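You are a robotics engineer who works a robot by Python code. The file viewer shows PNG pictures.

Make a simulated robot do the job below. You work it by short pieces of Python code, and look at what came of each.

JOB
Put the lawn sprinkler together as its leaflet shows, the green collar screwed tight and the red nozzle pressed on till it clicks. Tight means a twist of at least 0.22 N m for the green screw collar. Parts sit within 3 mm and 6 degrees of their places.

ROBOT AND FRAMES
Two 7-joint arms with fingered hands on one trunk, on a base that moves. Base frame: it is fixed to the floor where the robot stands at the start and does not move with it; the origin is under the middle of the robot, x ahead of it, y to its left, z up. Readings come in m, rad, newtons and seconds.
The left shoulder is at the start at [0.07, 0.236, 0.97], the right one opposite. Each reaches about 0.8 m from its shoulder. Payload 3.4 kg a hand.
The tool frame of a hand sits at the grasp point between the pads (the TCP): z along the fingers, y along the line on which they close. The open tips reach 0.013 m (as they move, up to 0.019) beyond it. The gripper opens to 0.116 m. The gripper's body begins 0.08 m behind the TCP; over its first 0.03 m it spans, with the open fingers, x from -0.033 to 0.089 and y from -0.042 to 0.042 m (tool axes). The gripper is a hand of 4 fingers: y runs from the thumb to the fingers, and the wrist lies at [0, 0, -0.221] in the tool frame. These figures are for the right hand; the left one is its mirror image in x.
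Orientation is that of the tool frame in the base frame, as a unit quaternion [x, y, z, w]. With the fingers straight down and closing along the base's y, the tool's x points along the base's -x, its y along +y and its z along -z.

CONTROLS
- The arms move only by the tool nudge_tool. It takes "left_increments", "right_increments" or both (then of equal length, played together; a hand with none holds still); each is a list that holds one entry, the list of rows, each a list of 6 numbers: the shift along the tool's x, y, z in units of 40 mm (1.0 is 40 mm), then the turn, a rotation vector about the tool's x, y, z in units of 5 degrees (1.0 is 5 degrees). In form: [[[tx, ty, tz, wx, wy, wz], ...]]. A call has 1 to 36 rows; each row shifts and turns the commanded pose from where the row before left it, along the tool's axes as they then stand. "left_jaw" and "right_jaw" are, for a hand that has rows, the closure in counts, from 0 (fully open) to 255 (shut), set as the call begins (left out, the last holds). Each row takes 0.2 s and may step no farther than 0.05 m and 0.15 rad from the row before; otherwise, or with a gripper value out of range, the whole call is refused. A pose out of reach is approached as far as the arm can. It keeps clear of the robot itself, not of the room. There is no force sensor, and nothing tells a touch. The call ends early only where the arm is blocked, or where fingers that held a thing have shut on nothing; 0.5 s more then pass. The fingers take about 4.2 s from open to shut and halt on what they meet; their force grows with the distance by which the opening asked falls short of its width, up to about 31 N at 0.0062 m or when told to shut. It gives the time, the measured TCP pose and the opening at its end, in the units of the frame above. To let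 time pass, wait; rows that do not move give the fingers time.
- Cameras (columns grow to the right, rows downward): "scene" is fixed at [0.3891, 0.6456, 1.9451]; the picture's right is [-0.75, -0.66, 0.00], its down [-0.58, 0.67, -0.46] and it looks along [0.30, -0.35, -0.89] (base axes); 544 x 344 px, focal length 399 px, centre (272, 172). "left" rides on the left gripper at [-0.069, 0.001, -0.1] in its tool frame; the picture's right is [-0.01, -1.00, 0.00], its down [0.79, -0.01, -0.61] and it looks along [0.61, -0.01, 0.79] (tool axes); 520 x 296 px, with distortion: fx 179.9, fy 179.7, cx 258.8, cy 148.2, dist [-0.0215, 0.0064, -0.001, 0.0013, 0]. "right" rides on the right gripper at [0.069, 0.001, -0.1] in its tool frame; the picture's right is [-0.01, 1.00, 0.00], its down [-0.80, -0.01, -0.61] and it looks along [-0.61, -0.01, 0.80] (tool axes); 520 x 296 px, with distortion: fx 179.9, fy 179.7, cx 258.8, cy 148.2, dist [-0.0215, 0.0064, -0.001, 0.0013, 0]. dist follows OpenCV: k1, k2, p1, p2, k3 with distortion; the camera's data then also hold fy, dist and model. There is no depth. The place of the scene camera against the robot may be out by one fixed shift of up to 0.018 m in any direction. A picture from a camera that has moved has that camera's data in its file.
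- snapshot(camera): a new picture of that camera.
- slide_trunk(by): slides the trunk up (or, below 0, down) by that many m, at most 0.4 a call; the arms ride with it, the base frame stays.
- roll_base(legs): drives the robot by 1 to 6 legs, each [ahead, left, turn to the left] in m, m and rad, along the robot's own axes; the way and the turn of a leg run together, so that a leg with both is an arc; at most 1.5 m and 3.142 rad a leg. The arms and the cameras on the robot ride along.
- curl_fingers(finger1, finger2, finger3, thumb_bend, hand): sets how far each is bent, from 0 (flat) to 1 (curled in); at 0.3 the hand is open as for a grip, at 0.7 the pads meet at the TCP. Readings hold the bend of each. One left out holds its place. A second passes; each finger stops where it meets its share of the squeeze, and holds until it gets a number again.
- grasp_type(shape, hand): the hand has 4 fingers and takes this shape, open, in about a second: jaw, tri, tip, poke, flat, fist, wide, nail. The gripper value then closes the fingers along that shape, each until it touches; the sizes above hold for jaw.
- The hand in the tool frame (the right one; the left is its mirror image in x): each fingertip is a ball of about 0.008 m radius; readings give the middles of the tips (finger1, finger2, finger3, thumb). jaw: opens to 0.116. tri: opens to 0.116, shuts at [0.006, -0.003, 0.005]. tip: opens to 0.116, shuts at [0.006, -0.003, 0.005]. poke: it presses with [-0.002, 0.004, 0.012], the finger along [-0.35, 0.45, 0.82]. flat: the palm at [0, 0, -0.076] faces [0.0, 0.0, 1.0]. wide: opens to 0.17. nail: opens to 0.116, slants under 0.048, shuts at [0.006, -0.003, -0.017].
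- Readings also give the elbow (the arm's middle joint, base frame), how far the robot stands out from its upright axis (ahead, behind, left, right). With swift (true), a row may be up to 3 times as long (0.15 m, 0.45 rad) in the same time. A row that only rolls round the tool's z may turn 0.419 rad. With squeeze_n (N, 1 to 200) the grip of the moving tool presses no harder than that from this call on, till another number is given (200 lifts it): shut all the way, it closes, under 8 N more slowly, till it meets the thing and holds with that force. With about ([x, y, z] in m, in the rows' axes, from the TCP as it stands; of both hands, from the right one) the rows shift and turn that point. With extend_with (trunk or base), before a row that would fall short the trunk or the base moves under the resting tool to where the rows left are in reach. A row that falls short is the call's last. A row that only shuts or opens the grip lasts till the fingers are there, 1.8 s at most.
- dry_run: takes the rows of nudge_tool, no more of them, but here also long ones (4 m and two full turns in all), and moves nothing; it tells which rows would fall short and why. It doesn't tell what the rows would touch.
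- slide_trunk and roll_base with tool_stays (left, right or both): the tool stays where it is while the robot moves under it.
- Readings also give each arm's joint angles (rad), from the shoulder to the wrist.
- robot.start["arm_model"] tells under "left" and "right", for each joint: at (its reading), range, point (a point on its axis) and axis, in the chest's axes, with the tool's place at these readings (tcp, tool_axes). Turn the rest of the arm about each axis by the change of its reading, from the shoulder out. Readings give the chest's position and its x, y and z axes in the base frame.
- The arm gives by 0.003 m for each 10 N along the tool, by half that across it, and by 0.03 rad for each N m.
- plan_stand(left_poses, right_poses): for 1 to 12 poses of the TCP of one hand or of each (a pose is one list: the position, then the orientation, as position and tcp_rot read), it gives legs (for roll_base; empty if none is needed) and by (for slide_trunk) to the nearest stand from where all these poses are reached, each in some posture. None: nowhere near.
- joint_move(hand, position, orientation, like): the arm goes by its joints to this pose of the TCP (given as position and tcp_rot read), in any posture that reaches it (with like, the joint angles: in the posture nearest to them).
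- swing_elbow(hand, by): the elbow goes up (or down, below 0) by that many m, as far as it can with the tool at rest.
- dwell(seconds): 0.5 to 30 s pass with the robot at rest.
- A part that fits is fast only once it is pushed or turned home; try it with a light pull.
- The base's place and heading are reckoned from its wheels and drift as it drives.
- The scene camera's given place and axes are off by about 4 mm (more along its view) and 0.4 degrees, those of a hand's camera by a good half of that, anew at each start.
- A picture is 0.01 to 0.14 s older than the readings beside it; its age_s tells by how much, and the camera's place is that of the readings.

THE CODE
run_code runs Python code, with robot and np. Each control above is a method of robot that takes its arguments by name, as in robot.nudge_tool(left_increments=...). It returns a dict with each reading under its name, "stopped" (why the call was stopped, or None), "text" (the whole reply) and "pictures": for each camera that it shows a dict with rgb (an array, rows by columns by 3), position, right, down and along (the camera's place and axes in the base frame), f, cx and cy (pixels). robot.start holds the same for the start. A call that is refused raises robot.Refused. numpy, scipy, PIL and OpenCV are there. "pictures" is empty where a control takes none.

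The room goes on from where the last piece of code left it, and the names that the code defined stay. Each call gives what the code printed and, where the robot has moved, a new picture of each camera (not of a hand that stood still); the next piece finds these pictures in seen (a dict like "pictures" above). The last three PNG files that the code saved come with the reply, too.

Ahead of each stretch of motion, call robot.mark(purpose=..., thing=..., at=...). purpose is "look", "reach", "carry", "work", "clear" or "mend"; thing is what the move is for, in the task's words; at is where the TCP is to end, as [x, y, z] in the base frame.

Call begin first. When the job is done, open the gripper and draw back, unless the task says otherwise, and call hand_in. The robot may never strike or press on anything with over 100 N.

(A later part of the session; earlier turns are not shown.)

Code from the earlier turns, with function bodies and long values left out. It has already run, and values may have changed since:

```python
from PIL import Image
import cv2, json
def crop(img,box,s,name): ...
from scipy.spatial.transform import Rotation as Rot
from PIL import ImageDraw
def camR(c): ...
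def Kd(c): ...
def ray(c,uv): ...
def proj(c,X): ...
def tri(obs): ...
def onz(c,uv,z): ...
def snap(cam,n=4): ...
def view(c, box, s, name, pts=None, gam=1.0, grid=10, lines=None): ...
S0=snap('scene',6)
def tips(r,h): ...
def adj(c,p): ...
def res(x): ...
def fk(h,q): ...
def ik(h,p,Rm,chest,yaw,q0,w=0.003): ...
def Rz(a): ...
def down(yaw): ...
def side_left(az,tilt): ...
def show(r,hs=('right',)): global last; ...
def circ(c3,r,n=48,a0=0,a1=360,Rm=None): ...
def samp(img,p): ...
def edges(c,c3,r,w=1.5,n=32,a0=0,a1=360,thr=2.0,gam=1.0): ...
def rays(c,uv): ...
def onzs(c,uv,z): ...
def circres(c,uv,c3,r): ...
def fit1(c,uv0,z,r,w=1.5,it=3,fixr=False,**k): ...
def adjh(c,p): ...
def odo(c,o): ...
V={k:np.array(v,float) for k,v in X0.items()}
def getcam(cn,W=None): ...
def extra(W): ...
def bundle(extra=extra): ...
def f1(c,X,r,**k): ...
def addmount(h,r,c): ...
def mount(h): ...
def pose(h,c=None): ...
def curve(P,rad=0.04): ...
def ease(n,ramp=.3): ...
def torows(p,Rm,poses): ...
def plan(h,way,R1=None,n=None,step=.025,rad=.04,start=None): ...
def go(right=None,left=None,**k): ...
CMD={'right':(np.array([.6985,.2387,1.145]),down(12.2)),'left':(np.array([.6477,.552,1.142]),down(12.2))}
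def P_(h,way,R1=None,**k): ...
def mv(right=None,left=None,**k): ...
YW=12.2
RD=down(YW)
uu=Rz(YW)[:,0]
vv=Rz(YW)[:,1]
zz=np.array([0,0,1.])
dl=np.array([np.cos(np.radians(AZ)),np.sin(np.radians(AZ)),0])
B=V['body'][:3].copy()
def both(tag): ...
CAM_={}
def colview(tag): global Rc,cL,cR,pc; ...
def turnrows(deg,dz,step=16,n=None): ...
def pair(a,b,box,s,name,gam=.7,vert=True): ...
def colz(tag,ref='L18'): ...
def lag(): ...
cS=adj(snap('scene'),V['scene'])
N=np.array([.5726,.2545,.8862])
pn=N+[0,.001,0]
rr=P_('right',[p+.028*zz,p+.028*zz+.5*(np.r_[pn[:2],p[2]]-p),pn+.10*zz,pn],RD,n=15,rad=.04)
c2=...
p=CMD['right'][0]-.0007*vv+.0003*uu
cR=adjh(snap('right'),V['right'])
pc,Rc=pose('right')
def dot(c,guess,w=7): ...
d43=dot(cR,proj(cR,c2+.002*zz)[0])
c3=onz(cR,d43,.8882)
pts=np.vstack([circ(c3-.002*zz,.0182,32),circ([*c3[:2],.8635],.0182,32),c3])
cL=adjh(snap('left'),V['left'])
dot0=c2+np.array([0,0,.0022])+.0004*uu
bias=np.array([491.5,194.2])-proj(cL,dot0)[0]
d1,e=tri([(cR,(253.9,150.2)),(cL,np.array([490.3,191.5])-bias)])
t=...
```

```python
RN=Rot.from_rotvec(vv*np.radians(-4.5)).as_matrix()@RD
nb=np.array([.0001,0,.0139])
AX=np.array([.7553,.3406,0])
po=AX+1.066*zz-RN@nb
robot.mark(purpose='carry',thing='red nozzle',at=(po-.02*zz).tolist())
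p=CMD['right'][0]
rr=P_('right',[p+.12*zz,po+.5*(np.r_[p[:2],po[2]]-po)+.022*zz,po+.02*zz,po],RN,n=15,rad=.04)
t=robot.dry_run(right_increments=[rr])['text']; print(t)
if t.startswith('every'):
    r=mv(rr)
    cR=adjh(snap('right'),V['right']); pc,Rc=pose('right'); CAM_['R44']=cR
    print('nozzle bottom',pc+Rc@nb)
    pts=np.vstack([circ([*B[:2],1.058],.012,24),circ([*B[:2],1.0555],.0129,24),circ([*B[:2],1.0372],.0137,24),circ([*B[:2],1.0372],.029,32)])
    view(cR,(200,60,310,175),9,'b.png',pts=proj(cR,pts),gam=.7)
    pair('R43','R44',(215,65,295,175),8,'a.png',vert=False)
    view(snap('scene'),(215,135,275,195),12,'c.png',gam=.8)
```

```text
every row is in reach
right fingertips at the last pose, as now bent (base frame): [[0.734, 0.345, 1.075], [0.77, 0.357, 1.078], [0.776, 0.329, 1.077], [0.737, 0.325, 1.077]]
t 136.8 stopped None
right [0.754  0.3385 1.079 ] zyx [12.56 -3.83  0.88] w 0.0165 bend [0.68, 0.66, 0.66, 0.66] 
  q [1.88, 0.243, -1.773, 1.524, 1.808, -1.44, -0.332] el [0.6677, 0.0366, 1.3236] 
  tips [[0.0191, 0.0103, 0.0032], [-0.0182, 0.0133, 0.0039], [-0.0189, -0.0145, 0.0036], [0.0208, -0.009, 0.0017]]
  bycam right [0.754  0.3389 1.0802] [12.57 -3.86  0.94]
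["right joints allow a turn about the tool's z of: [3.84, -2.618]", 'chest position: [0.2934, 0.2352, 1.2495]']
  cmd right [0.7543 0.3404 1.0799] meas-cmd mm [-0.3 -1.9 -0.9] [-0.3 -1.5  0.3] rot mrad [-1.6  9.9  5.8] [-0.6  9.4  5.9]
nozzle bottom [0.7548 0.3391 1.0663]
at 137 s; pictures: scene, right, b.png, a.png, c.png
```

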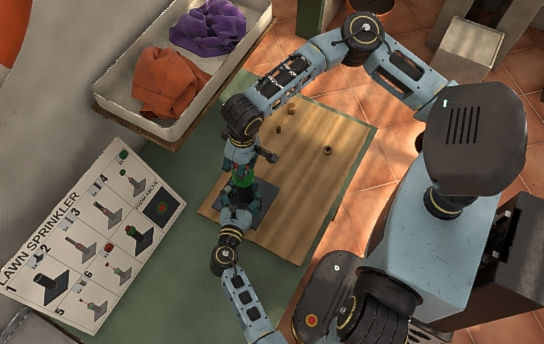

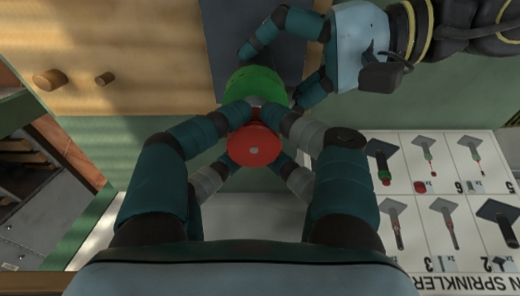

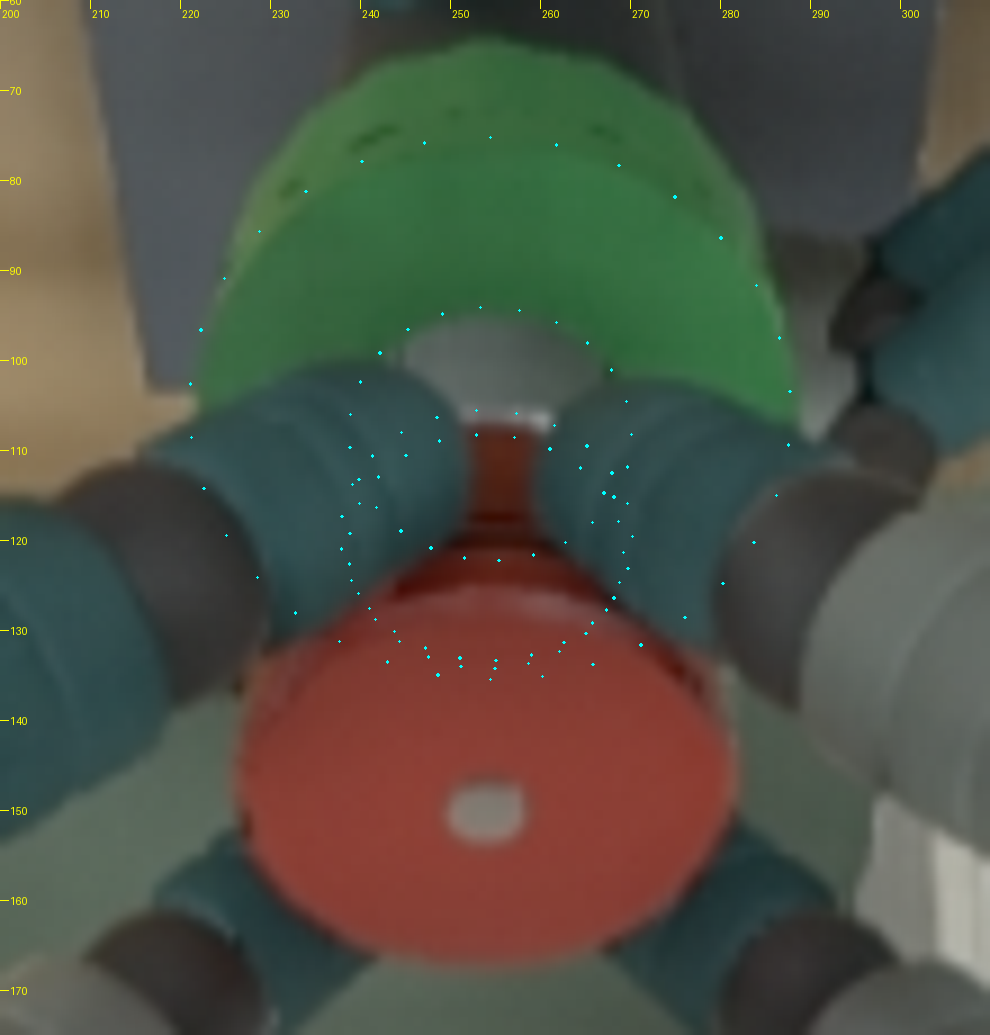

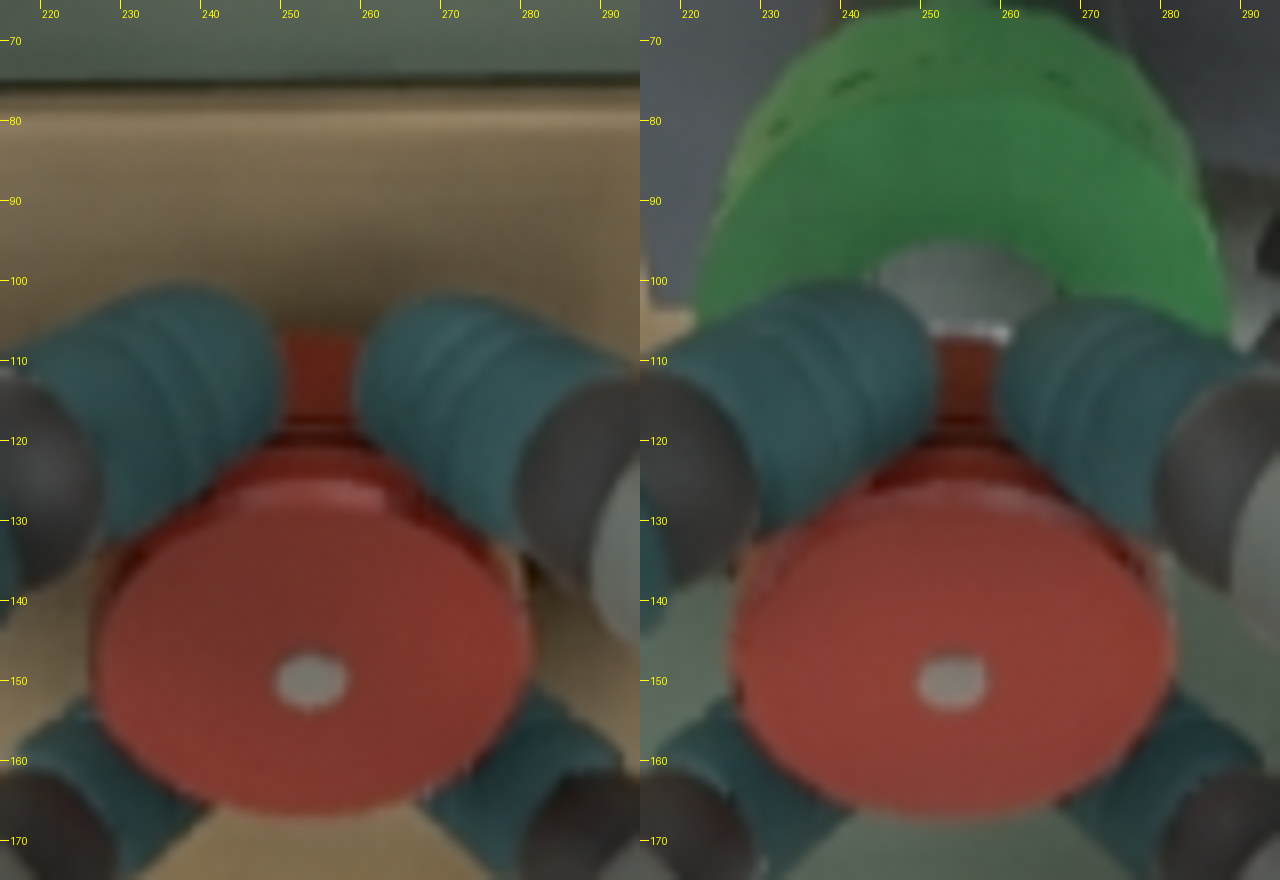

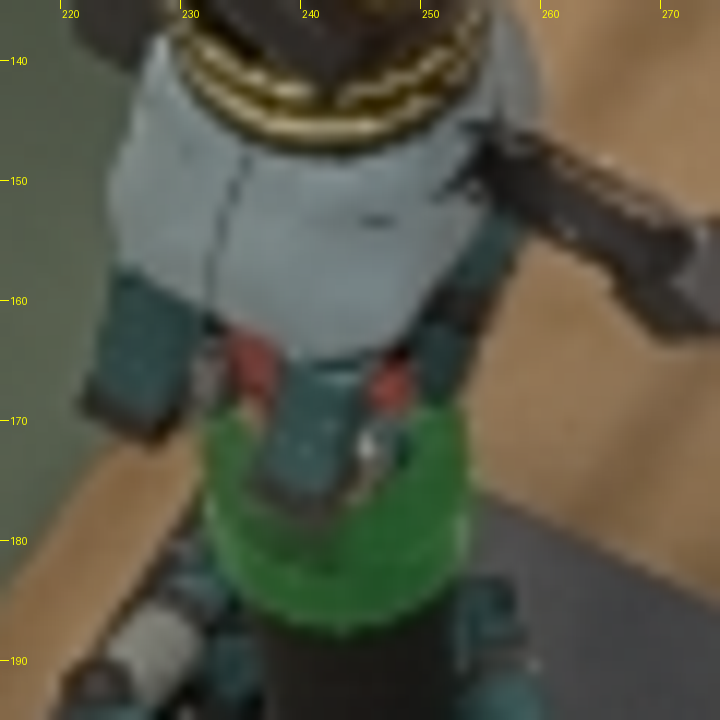

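```python
p=CMD['right'][0]+.0003*uu
r=mv(P_('right',[p-.002*zz,p-.019*zz],n=6,rad=.001))
def nozview(tag,prev):
    global cR,pc,Rc
    cR=adjh(snap('right'),V['right']); pc,Rc=pose('right'); CAM_['R'+tag]=cR
    print('nozzle bottom',pc+Rc@nb,'dot',dot(cR,(254,151)),dot(CAM_['R'+prev],(254,151)))
    pair('R'+prev,'R'+tag,(215,65,295,185),8,'a.png',vert=False)
nozview('45','44')
```

```text
t 138.4 stopped None
right [0.7538 0.3385 1.0625] zyx [12.57 -4.15  1.03] w 0.0165 bend [0.68, 0.66, 0.67, 0.66] 
  q [1.869, 0.239, -1.81, 1.532, 1.798, -1.395, -0.326] el [0.6703, 0.0378, 1.321] 
  tips [[0.0191, 0.0103, 0.0032], [-0.0182, 0.0133, 0.0039], [-0.0191, -0.0138, 0.0031], [0.02, -0.0072, 0.0017]]
  bycam right [0.7536 0.3382 1.0638] [12.52 -4.01  1.03]
["right joints allow a turn about the tool's z of: [3.665, -2.618]", 'chest position: [0.2919, 0.2362, 1.248]']
  cmd right [0.7546 0.3405 1.0609] meas-cmd mm [-0.8 -2.   1.6] [-1.  -2.2  2.9] rot mrad [1.  4.2 5.8] [0.9 6.7 5. ]
nozzle bottom [0.7545 0.3385 1.0499] dot [254.0623 150.5536] [254.1084 150.3028]
at 138 s; pictures: scene, right, a.png
```

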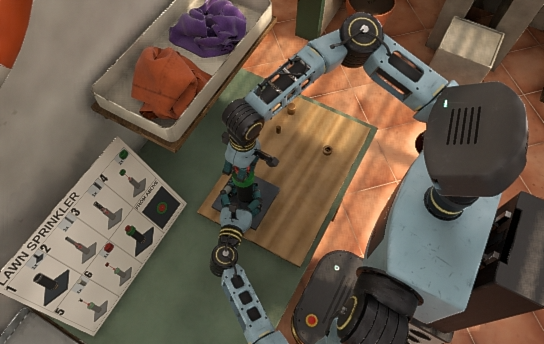

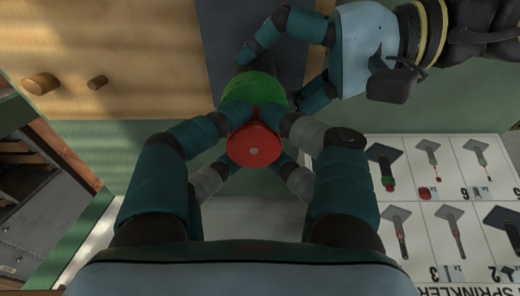

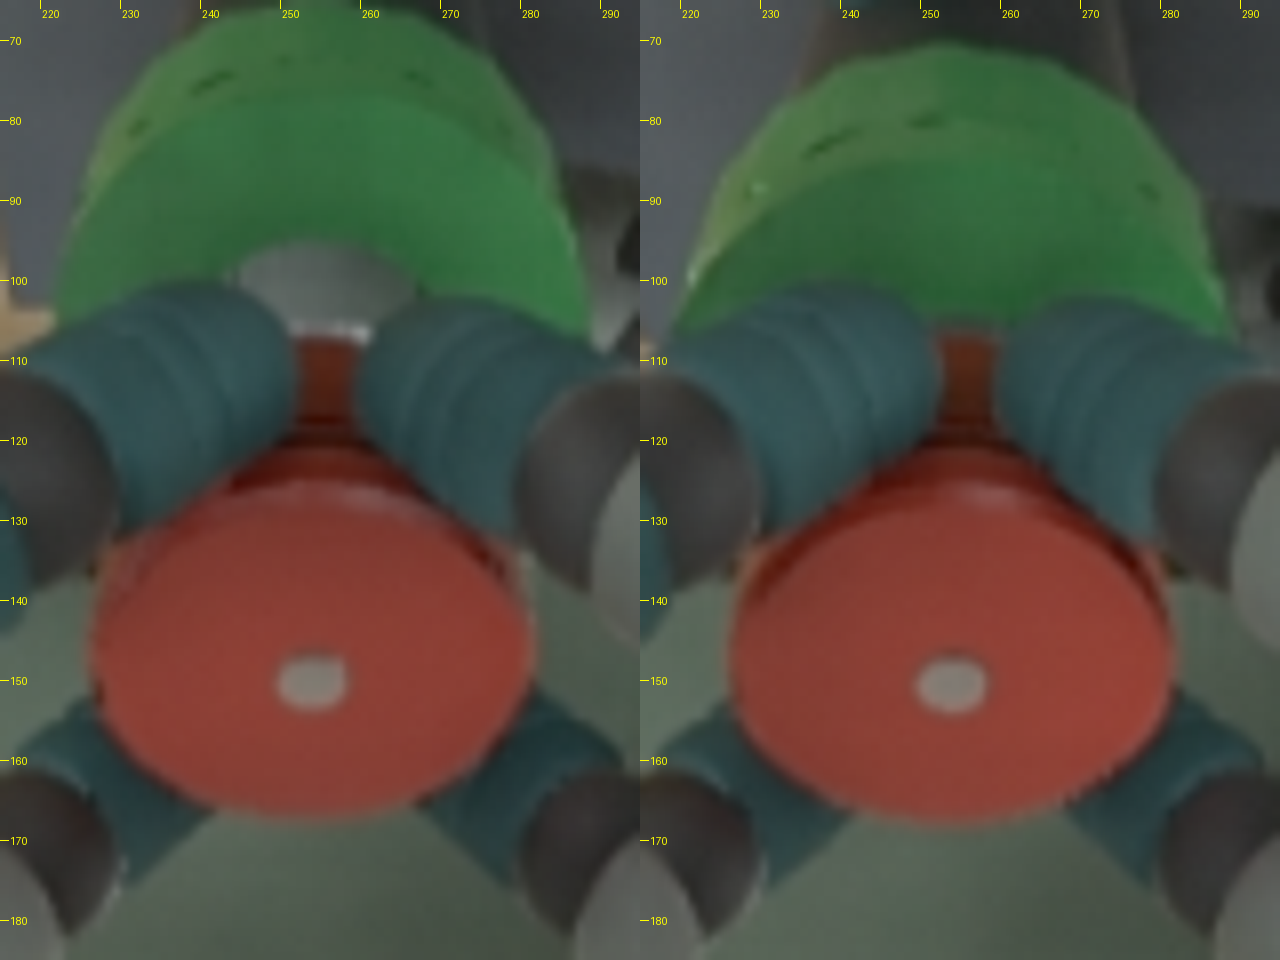

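```python
p=CMD['right'][0]
robot.mark(purpose='work',thing='red nozzle',at=(p-.006*zz).tolist())
r=mv(P_('right',[p-.010*zz],n=6))
nozview('46','45')
```

```text
t 139.7 stopped None
right [0.7538 0.3385 1.0577] zyx [12.46 -4.14  1.14] w 0.0166 bend [0.69, 0.66, 0.67, 0.66] 
  q [1.857, 0.239, -1.815, 1.536, 1.785, -1.384, -0.321] el [0.674, 0.0397, 1.3196] 
  tips [[0.0192, 0.0106, 0.0023], [-0.0182, 0.0133, 0.0039], [-0.0191, -0.0138, 0.0031], [0.02, -0.0072, 0.0017]]
  bycam right [0.7546 0.34   1.0568] [12.49 -4.22  1.1 ]
["right joints allow a turn about the tool's z of: [3.665, -2.618]", 'chest position: [0.2913, 0.236, 1.2485]']
  cmd right [0.7546 0.3405 1.0509] meas-cmd mm [-0.8 -2.   6.8] [-0.  -0.5  5.9] rot mrad [3.1 4.4 3.9] [2.2 3.  4.5]
nozzle bottom [0.7555 0.3402 1.0429] dot [253.6992 150.9897] [254.0623 150.5536]
at 140 s; pictures: scene, right, a.png
```

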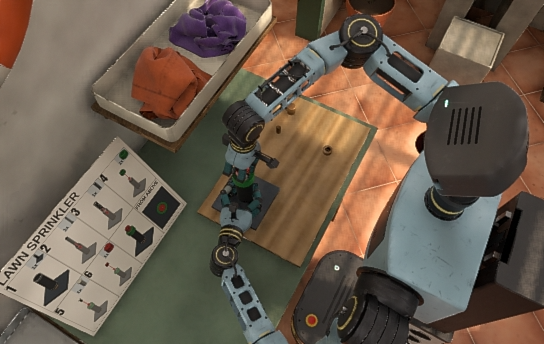

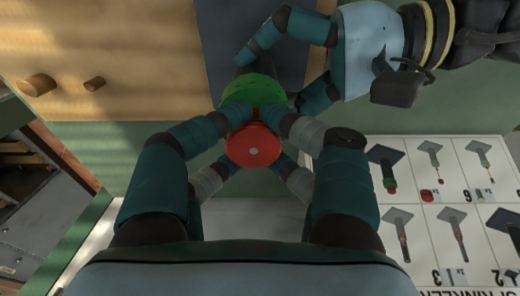

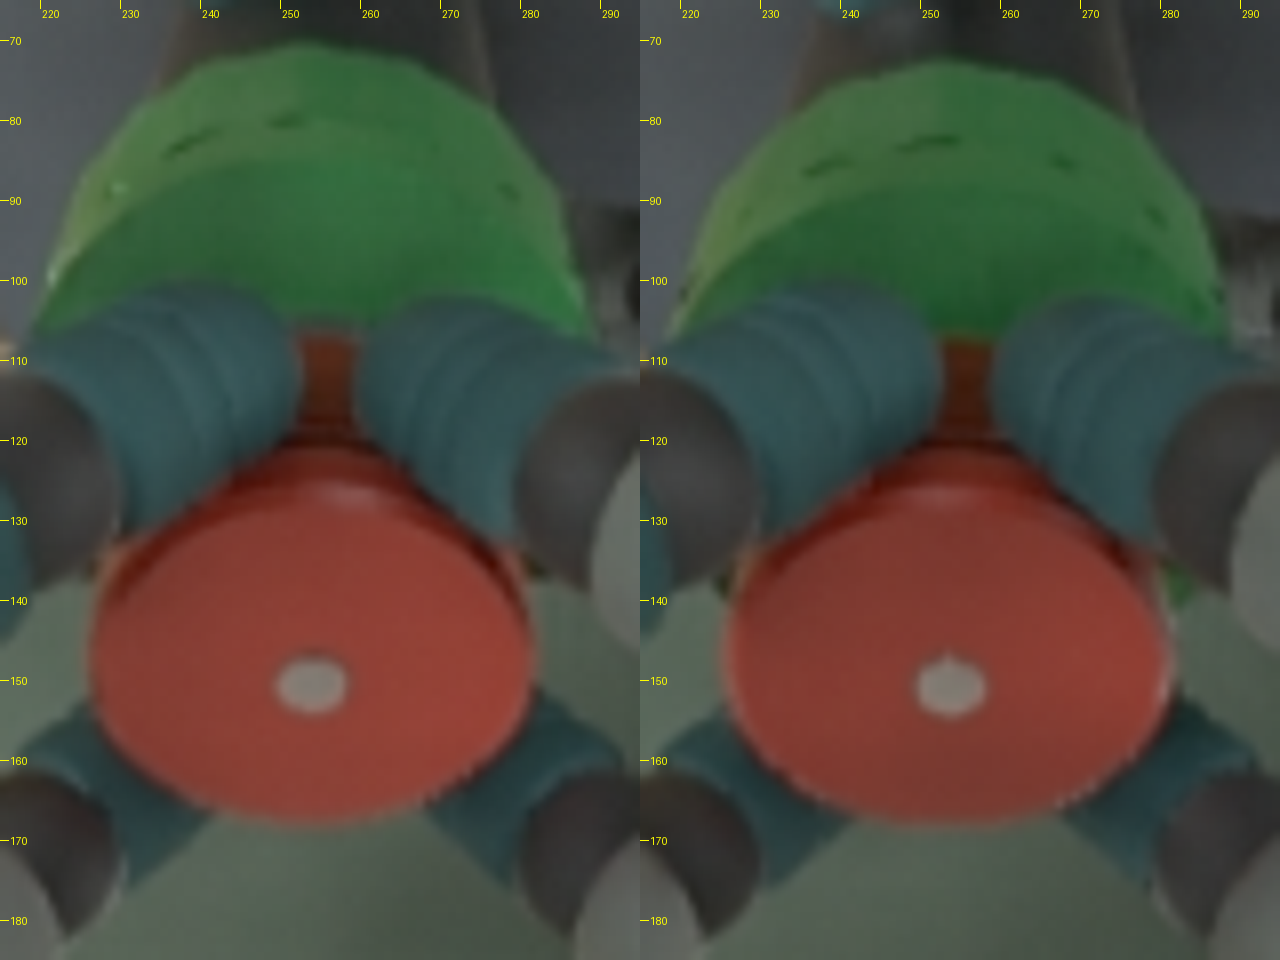

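```python
p=CMD['right'][0]
r=mv(P_('right',[p-.005*zz],n=3))
nozview('47','46')
def erow(tag):
    img=CAM_['R'+tag]['rgb']; g=img[:,:,1]-.5*(img[:,:,0]+img[:,:,2]); rows=[]
    for x in range(243,266):
        col=g[58:90,x]; th=.5*(col.min()+np.median(col[-8:])); i=np.where(col>th)[0][0]; rows.append(58+i+.5-(col[i]-th)/(col[i]-col[i-1]))
    return round(float(np.mean(rows)),2)
print([erow(k) for k in('44','45','46','47')])
```

```text
t 140.6 stopped None
right [0.7535 0.3385 1.0566] zyx [12.46 -4.26  1.16] w 0.0169 bend [0.69, 0.67, 0.66, 0.66] 
  q [1.854, 0.239, -1.815, 1.532, 1.78, -1.381, -0.323] el [0.6721, 0.0401, 1.3199] 
  tips [[0.019, 0.01, 0.0023], [-0.0196, 0.0135, 0.0016], [-0.0191, -0.0138, 0.0031], [0.0206, -0.0085, 0.0012]]
  bycam right [0.7545 0.339  1.0567] [12.51 -4.18  1.27]
["right joints allow a turn about the tool's z of: [3.665, -2.618]", 'chest position: [0.2895, 0.2352, 1.2494]']
  cmd right [0.7546 0.3405 1.0459] meas-cmd mm [-1.1 -2.  10.7] [-0.1 -1.5 10.8] rot mrad [3.3 2.4 3.9] [5.3 3.8 4.8]
nozzle bottom [0.7554 0.3393 1.0428] dot [252.3894 151.8929] [253.6992 150.9897]
[65.72, 71.65, 73.69, 73.99]
at 141 s; pictures: scene, a.png
```

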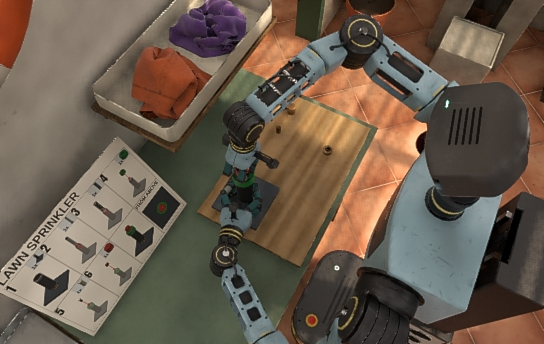

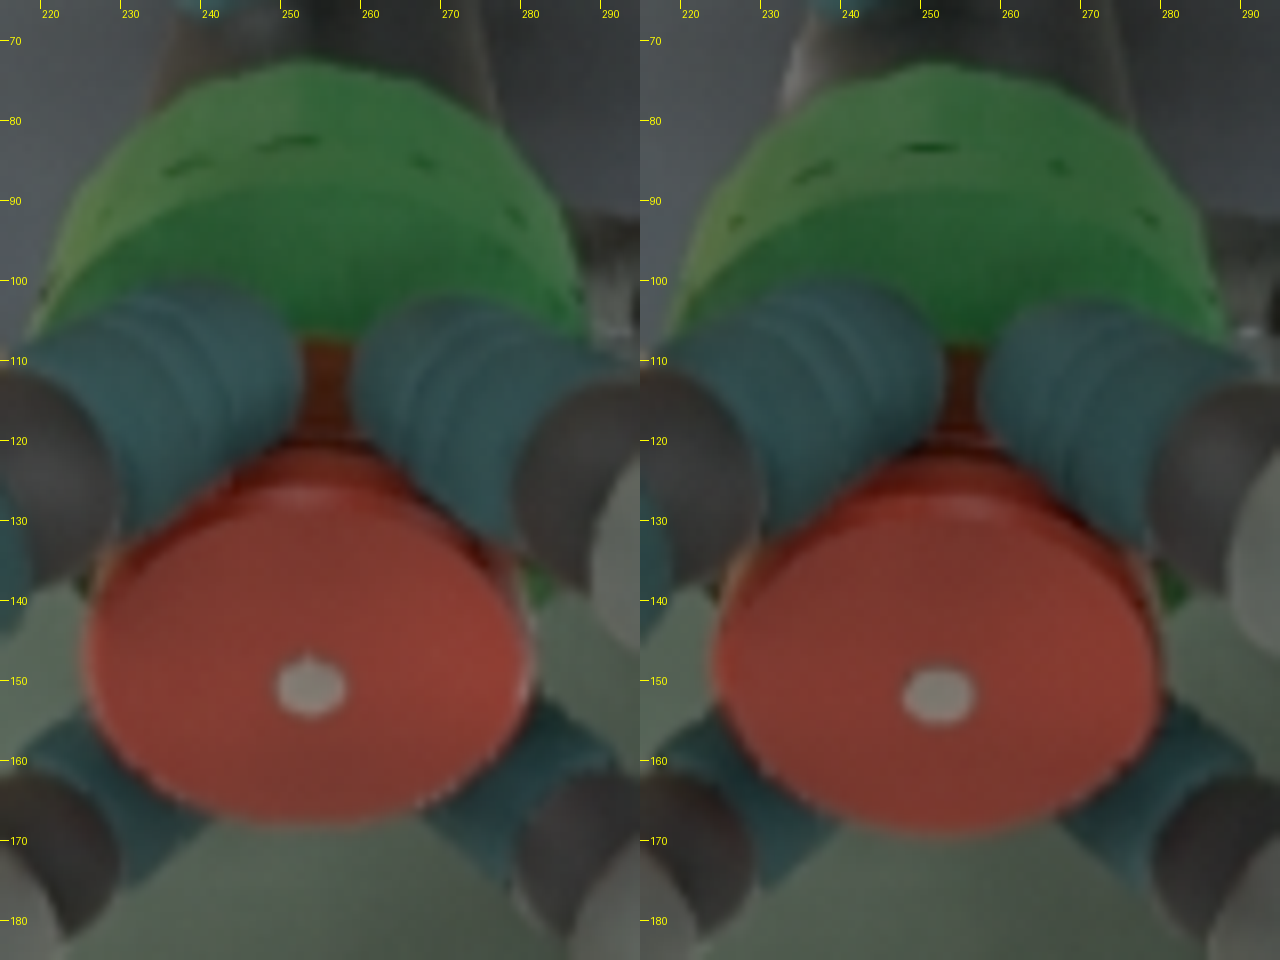

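```python
p=CMD['right'][0].copy(); p[2]=1.0635
robot.mark(purpose='work',thing='red nozzle',at=p.tolist())
CAM_['L47']=snap('left')
r=mv(P_('right',[p],n=6))
nozview('48','46'); CAM_['L48']=snap('left')
print([erow(k) for k in('44','45','46','47','48')],colz('47'),colz('48'),r['left_position'])
```

```text
t 142.1 stopped None
right [0.7538 0.3394 1.0596] zyx [12.43 -3.82  0.88] w 0.0161 bend [0.69, 0.67, 0.66, 0.67] 
  q [1.857, 0.239, -1.803, 1.534, 1.787, -1.398, -0.323] el [0.6716, 0.0374, 1.318] 
  tips [[0.0191, 0.0104, 0.0017], [-0.0184, 0.0142, 0.0027], [-0.0199, -0.0143, 0.004], [0.0206, -0.0085, 0.0012]]
  bycam right [0.754  0.3398 1.0598] [12.49 -3.9   0.97]
["right joints allow a turn about the tool's z of: [3.665, -2.618]", 'chest position: [0.2925, 0.2353, 1.2494]']
  cmd right [0.7546 0.3405 1.0635] meas-cmd mm [-0.8 -1.1 -3.9] [-0.6 -0.7 -3.7] rot mrad [-1.6 10.   3.5] [0.1 8.5 4.5]
nozzle bottom [0.7549 0.34   1.046 ] dot [253.0061 150.114 ] [253.6992 150.9897]
[65.72, 71.65, 73.69, 73.99, 72.7] (np.float64(43.69), np.float64(1.00833)) (np.float64(43.64), np.float64(1.00834)) [0.7516, 0.3423, 0.9407]
at 142 s; pictures: scene, right, a.png
```

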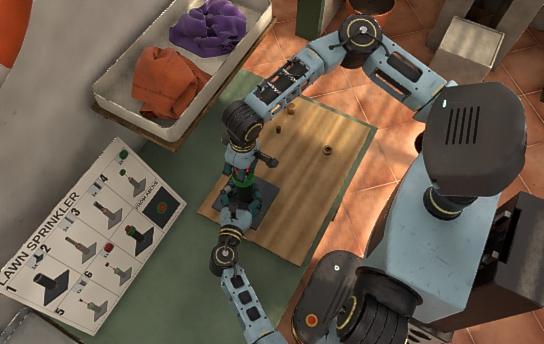

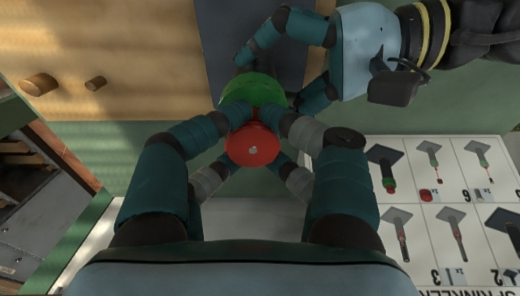

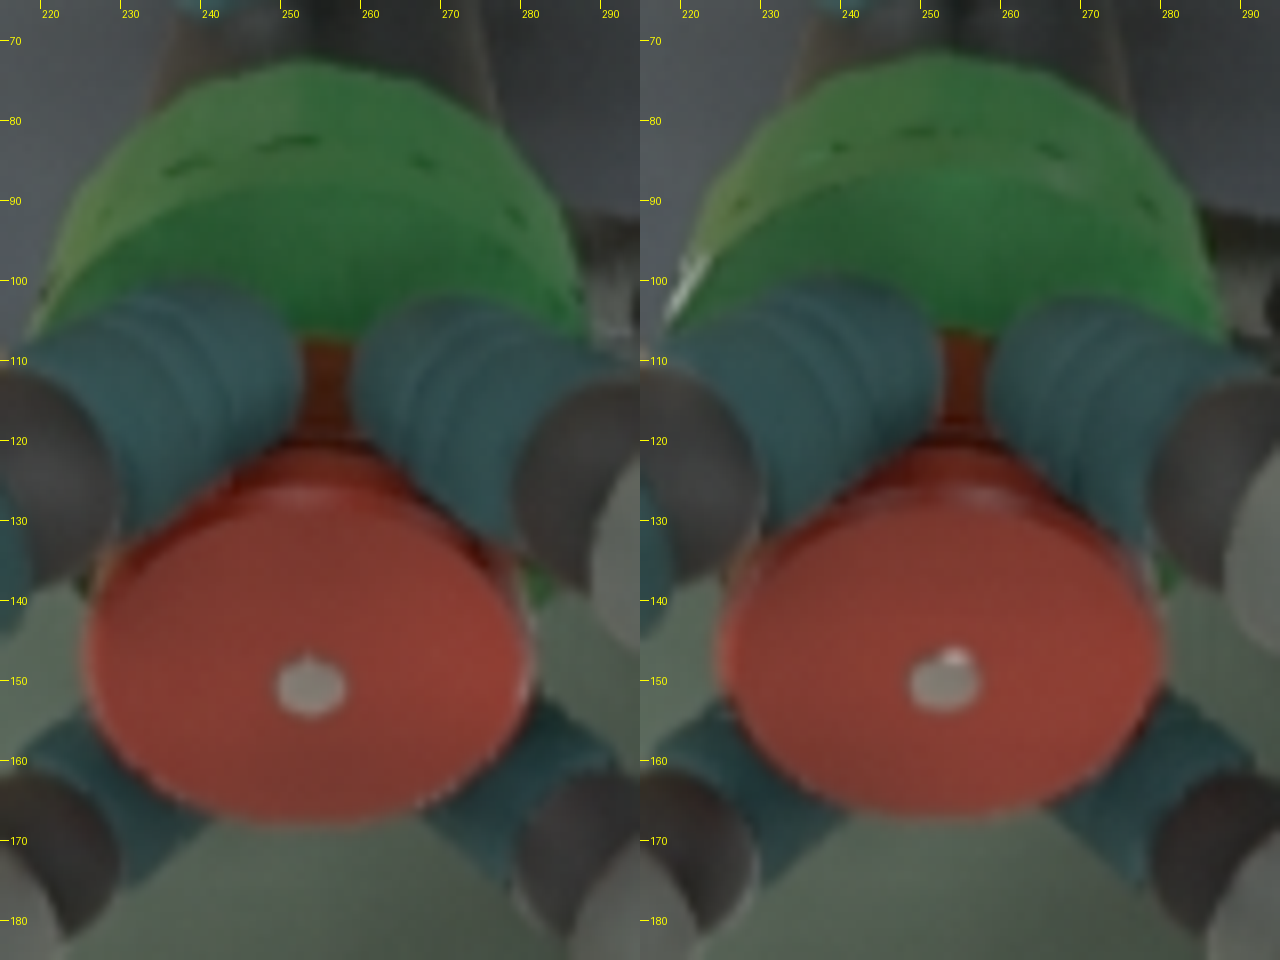

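```python
p=CMD['right'][0].copy(); p1=p.copy(); p1[2]=1.0505; p2=p.copy(); p2[2]=1.0565
robot.mark(purpose='work',thing='red nozzle',at=p2.tolist())
r=mv(P_('right',[p1],n=5)+[[0]*6]+plan('right',[p2],n=3,start=(p1,RN)))
CAM_['R49']=snap('right'); print(erow('49'),dot(CAM_['R49'],(254,151)))
pe=p2+.10*zz-.06*uu-.11*vv
ple=np.r_[B[:2],1.02]-.11*dl
robot.mark(purpose='clear',thing='lawn sprinkler',at=pe.tolist())
r=mv([[0]*6],[[0]*6],right_jaw=150,left_jaw=90)
CAM_['R50']=snap('right')
rr=P_('right',[p2+.06*zz,pe],RD,n=11,rad=.035)
pl0=CMD['left'][0]
lr=P_('left',[pl0-.05*dl+.012*zz,ple],side_left(-60,7),n=11,rad=.025)
t=robot.dry_run(left_increments=[lr],right_increments=[rr])['text']; print(t)
if t.startswith('every') and r['left_width']>.065 and r['right_width']>.04:
    r=mv(rr,lr)
    cL=adjh(snap('left'),V['left']); cR=adjh(snap('right'),V['right']); CAM_['L51']=cL; CAM_['R51']=cR
    pts=np.vstack([circ([*B[:2],z],.029,32) for z in(1.0083,1.0372)]+[circ([*B[:2],z],.0182,24) for z in(1.044,1.0667)]+[V[k] for k in('pNL','pNR','pFR','pFL')])
    view(cL,(215,15,305,125),9,'a.png',gam=.7)
    view(cL,(185,10,325,240),4.5,'b.png',pts=proj(cL,pts),gam=.7)
    CAM_['S51']=snap('scene'); CAM_['S0']=S0; pair('S0','S51',(195,140,300,250),6,'c.png',vert=False)
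```

```text
t 144.1 stopped None
right [0.7537 0.3403 1.0575] zyx [12.32 -3.93  1.  ] w 0.0163 bend [0.69, 0.67, 0.66, 0.67] 
  q [1.848, 0.239, -1.801, 1.532, 1.778, -1.396, -0.321] el [0.6729, 0.0384, 1.3182] 
  tips [[0.0183, 0.0101, 0.0026], [-0.0185, 0.0127, 0.0029], [-0.0199, -0.0143, 0.004], [0.0206, -0.0085, 0.0012]]
  bycam right [0.753  0.3405 1.0584] [12.45 -4.    1.14]
["right joints allow a turn about the tool's z of: [3.665, -2.618]", 'chest position: [0.2916, 0.2362, 1.2489]']
  cmd right [0.7546 0.3405 1.0565] meas-cmd mm [-0.9 -0.2  1. ] [-1.6  0.1  1.9] rot mrad [0.7 8.2 1.6] [3.  6.8 3.8]
73.78 [252.1771 151.0062]
t 146.1 stopped None
left [0.7514 0.3424 0.9411] zyx [-83.71 -29.57 -77.52] w 0.0754 bend [0.44, 0.44, 0.44, 0.44] 
  q [0.211, 0.541, -0.602, 1.674, -1.272, 0.707, -2.957] el [0.3485, 0.619, 1.0158] 
  tips [[-0.0183, 0.046, 0.0035], [0.0192, 0.0465, 0.0047], [0.0189, -0.0466, 0.0051], [-0.0188, -0.0458, 0.0051]]
right [0.7546 0.3401 1.0559] zyx [12.44 -3.95  0.78] w 0.0485 bend [0.53, 0.53, 0.53, 0.53] 
  q [1.845, 0.239, -1.805, 1.531, 1.777, -1.396, -0.323] el [0.6747, 0.0375, 1.3147] 
  tips [[0.0191, 0.0323, 0.0044], [-0.0181, 0.0332, 0.0041], [-0.0187, -0.0318, 0.005], [0.0193, -0.032, 0.0038]]
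  bycam left [0.7527 0.3426 0.9407] [-83.64 -29.42 -77.48]
  bycam right [0.7549 0.3387 1.0566] [12.49 -3.98  0.97]
["left joints allow a turn about the tool's z of: [0.0, -6.283]", "right joints allow a turn about the tool's z of: [3.665, -2.618]", 'chest position: [0.2914, 0.2359, 1.2491]']
  cmd left [0.7532 0.343  0.94  ] meas-cmd mm [-1.8 -0.6  1.1] [-0.5 -0.4  0.7] rot mrad [-3.  -0.7  3. ] [-2.9  1.   0.7]
  cmd right [0.7546 0.3405 1.0565] meas-cmd mm [-0.  -0.4 -0.6] [ 0.3 -1.7  0.1] rot mrad [-3.3  7.7  3.7] [-0.1  7.2  4.6]
every row is in reach
left fingertips at the last pose, as now bent (base frame): [[0.743, 0.45, 1.039], [0.741, 0.453, 1.001], [0.662, 0.407, 1.001], [0.664, 0.403, 1.039]]
right fingertips at the last pose, as now bent (base frame): [[0.694, 0.246, 1.153], [0.731, 0.255, 1.153], [0.744, 0.191, 1.152], [0.707, 0.183, 1.153]]
t 149.0 stopped None
left [0.6998 0.4322 1.021 ] zyx [-86.   -30.02 -81.98] w 0.0758 bend [0.44, 0.44, 0.44, 0.44] 
  q [-0.03, 0.815, -0.269, 1.946, -1.012, 0.82, -2.969] el [0.2856, 0.6741, 1.0558] 
  tips [[-0.0183, 0.046, 0.0035], [0.0192, 0.0465, 0.0047], [0.0189, -0.0466, 0.0051], [-0.0188, -0.0458, 0.0051]]
right [0.719  0.2193 1.1566] zyx [12.52 -0.14 -0.22] w 0.0487 bend [0.53, 0.53, 0.53, 0.53] 
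  q [2.039, 0.653, -1.689, 1.869, 1.969, -1.627, -0.37] el [0.6444, -0.075, 1.351] 
  tips [[0.0191, 0.0323, 0.0044], [-0.0181, 0.0332, 0.0041], [-0.0187, -0.0318, 0.005], [0.0193, -0.032, 0.0038]]
  bycam left [0.6997 0.4324 1.0202] [-86.14 -29.98 -82.02]
  bycam right [0.7194 0.2192 1.1578] [12.43 -0.1  -0.16]
["left joints allow a turn about the tool's z of: [0.175, -6.283]", "right joints allow a turn about the tool's z of: [3.84, -2.618]", 'chest position: [0.2903, 0.2354, 1.2494]']
  cmd left [0.7002 0.4338 1.02  ] meas-cmd mm [-0.4 -1.6  1. ] [-0.5 -1.4  0.2] rot mrad [-0.6 -1.1  4.5] [-0.1 -3.1  3.5]
  cmd right [0.7192 0.2203 1.1565] meas-cmd mm [-0.2 -1.   0.1] [ 0.2 -1.1  1.3] rot mrad [-3.8 -2.4  5.5] [-2.8 -1.8  3.9]
at 149 s; pictures: scene, right, left, a.png, b.png, c.png
```

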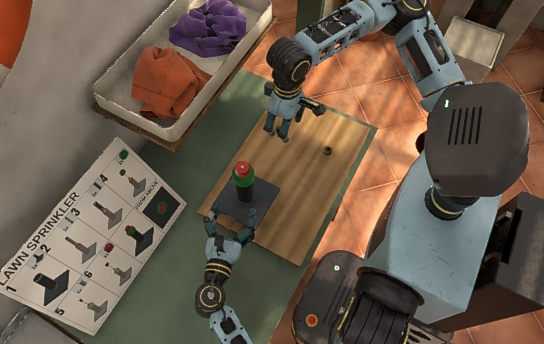

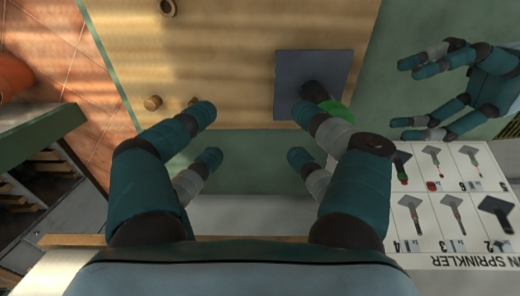

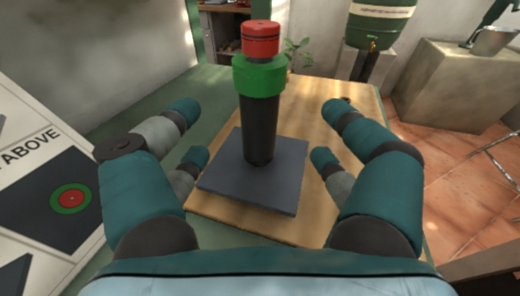

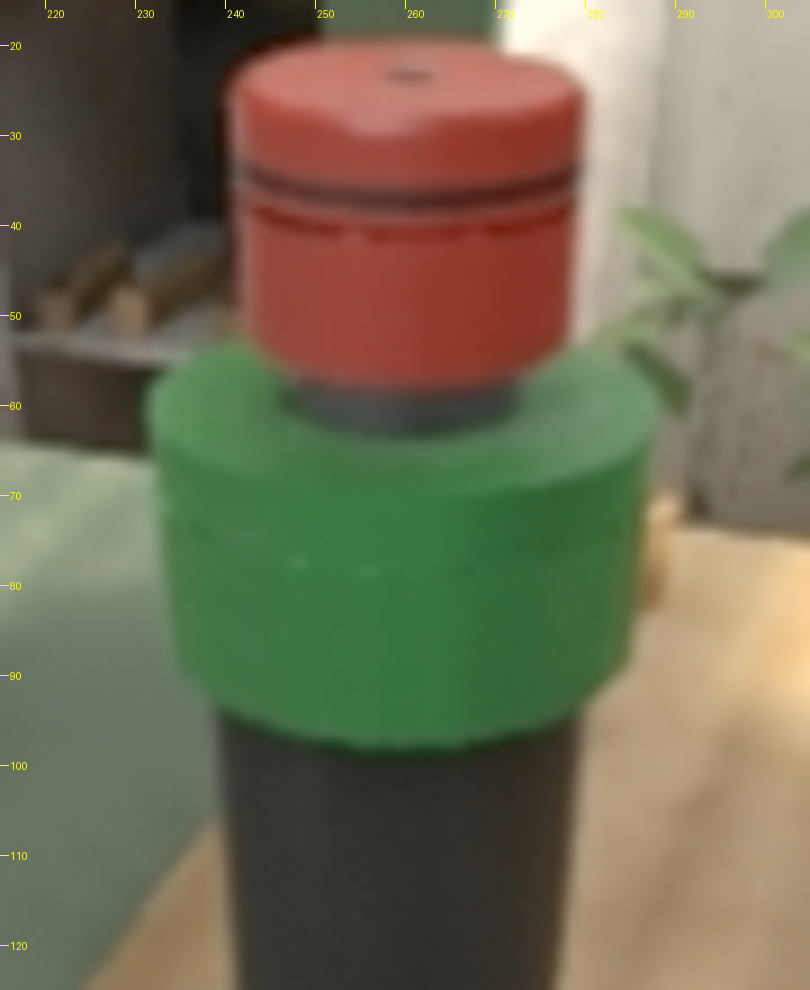

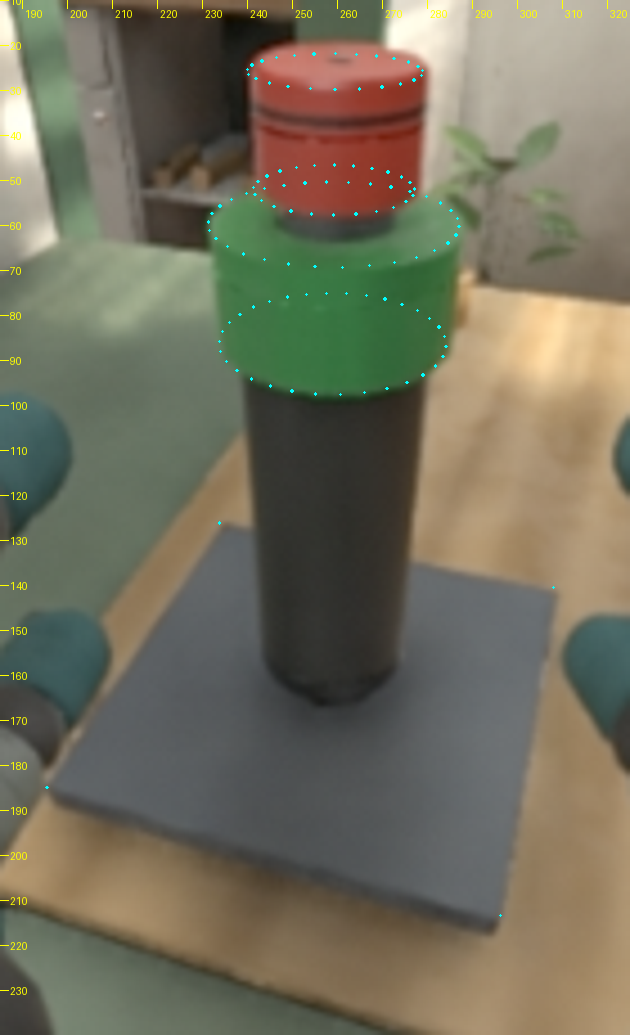

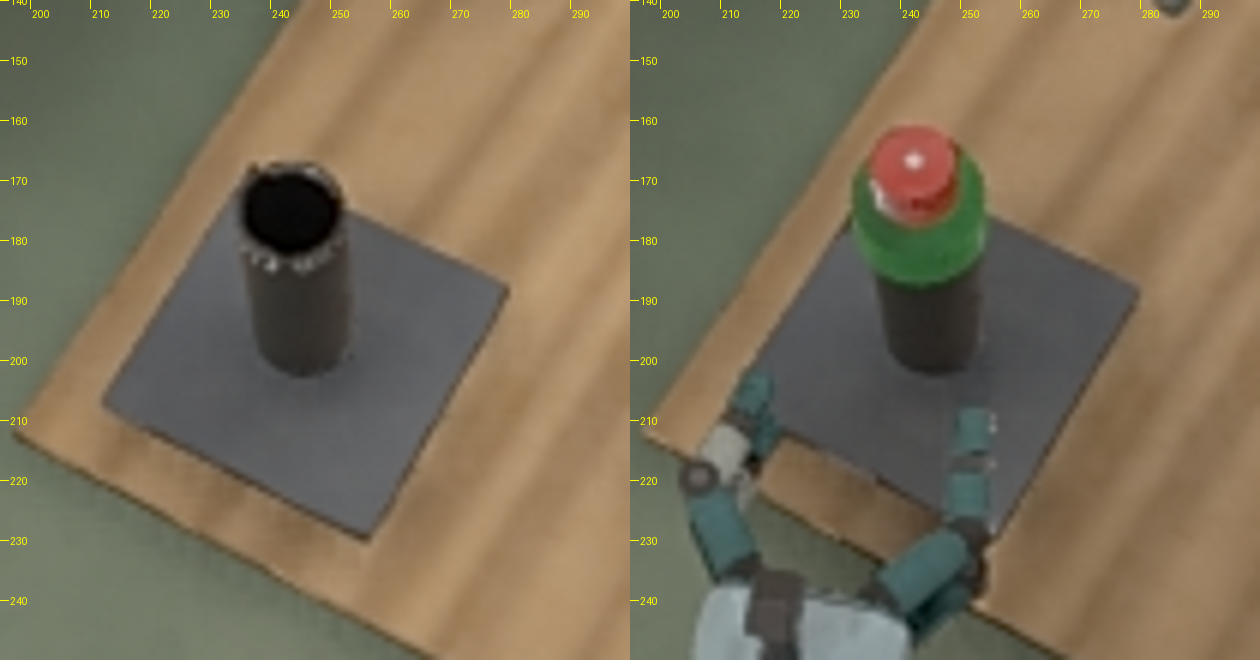

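```python
# leaflet plane from its corners, then the finished panel rectified from each stored view
cS=adj(S0,V['scene'])
BR=onz(cS,(187,203.5),.860); BL=onz(cS,(93.5,336.5),.860)
ex=(BR-BL)/np.linalg.norm(BR-BL); o,v=ray(cS,(117.5,136)); TR=o+v*((BR-o)@ex)/(v@ex); ey=(TR-BR)/np.linalg.norm(TR-BR)
Wd,Hh=np.linalg.norm(BR-BL),np.linalg.norm(TR-BR); print(BR,BL,TR,Wd,Hh)
xs=np.linspace(.47,.77,520)*Wd; ys=np.arange(640)[::-1]*(xs[1]-xs[0])
G=(BL+xs[None,:,None]*ex+ys[:,None,None]*ey).reshape(-1,3)
outs=[]
for c in [cS]+[adjh(CAM_[k],V['right']) for k in('R6','R29','R34')]+[CAM_['R39'],CAM_['R41']]:
    m=(proj(c,G)-.5).reshape(640,520,2).astype(np.float32)
    im=cv2.remap(c['rgb'].astype(np.float32),m[...,0],m[...,1],cv2.INTER_CUBIC); outs.append(255*(np.clip(im,0,255)/255)**.7)
Image.fromarray(np.vstack([np.hstack(outs[:3]),np.hstack(outs[3:])]).astype(np.uint8)).save('a.png')
```

```text
[0.8801 0.465  0.86  ] [0.7915 0.8744 0.86  ] [1.027  0.4968 1.1174] 0.41881332624479495 0.29810502739874484
at 149 s; pictures: a.png
```

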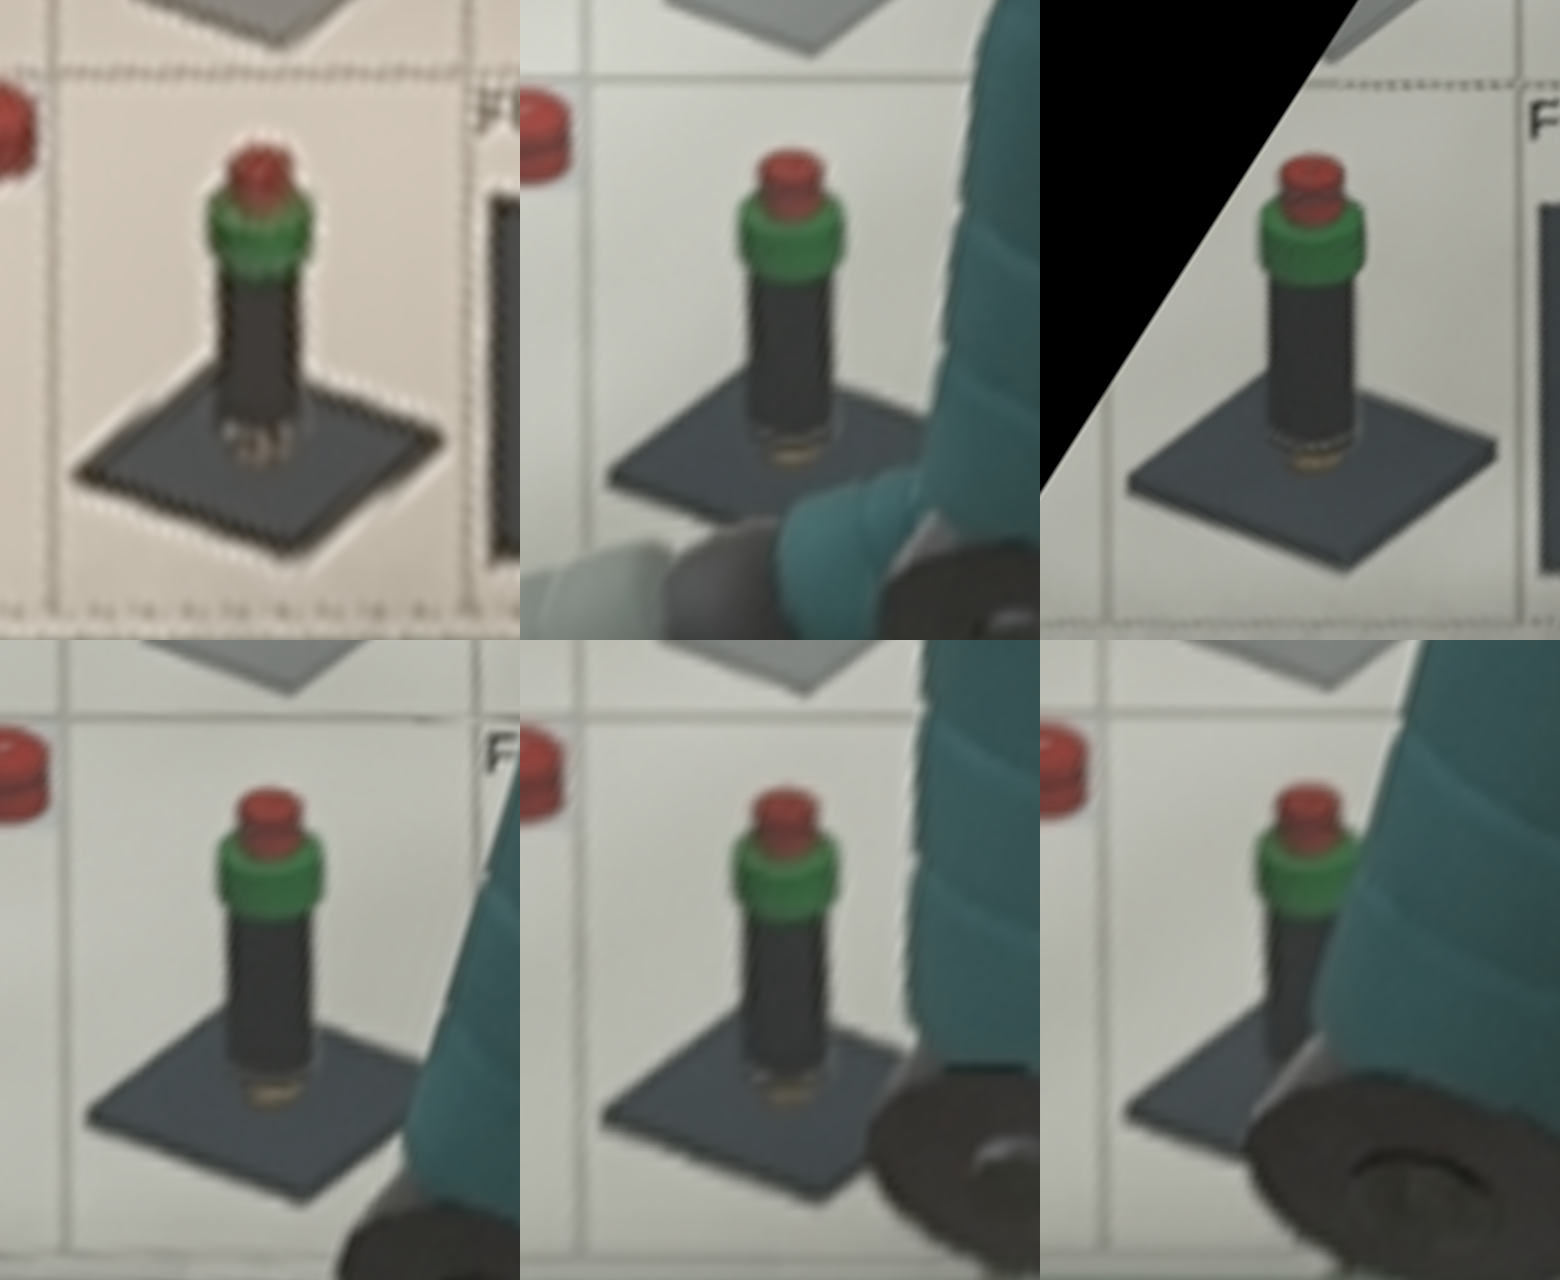

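```python
import matplotlib; matplotlib.use('Agg')
```

```text
Traceback (most recent call last):
  File "code55", line 2, in <module>
    import matplotlib; matplotlib.use('Agg')
    ^^^^^^^^^^^^^^^^^
ModuleNotFoundError: No module named 'matplotlib'
at 149 s; pictures: none, as the robot has not moved
```

```python
im=outs[2]; big=Image.fromarray(im.astype(np.uint8)).crop((60,130,480,600)).resize((1260,1410),Image.BICUBIC); d=ImageDraw.Draw(big)
s=1792; se=np.sin(np.radians(32.5)); ce=np.cos(np.radians(32.5)); cx=272.5
lin=255*(im/255)**(1/.7); col=lin[:,266:280].mean(1)
g=col[:,1]; top=145+np.argmax(g[145:175]<(g[140]+g[168])/2); gg=col[:,1]-col[:,0]; cb=275+np.argmax(gg[275:300]<(gg[272]+gg[300])/2); print('leaflet rows: nozzle top',top,'collar bottom',cb)
print('leaflet: nozzle top over collar bottom',((cb-.029*s*se)-(top+.0175*s*se))/(s*ce))
def zat(row,rad):
    o,v=ray(cL,(260,row)); return (o+v*(np.linalg.norm((B-o)[:2])-rad)/np.linalg.norm(v[:2]))[2]
zc,zt,znb,znt=zat(98.3,.029),zat(69.7,.029),zat(58.2,.0182),zat(23.6,0); print('built',zc,zt,znb,znt,znt-zc)
r0=cb-.029*s*se
for z,rad in[(zc,.029),(zt,.029),(znb,.0182),(znt,.0175),(.903,.024)]:
    for a in np.linspace(0,2*np.pi,40):
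        x=(cx+rad*s*np.cos(a)-60)*3; y=(r0-(z-zc)*s*ce+rad*s*se*np.sin(a)-130)*3; d.ellipse([x-1.5,y-1.5,x+1.5,y+1.5],fill='cyan')
big.save('a.png')
```

```text
leaflet rows: nozzle top 154 collar bottom 286
leaflet: nozzle top over collar bottom 0.057714935027200015
built 1.0075919704598082 1.0369333883052474 1.0436231022959694 1.0682494785896819 0.060657508129873694
at 149 s; pictures: a.png
```

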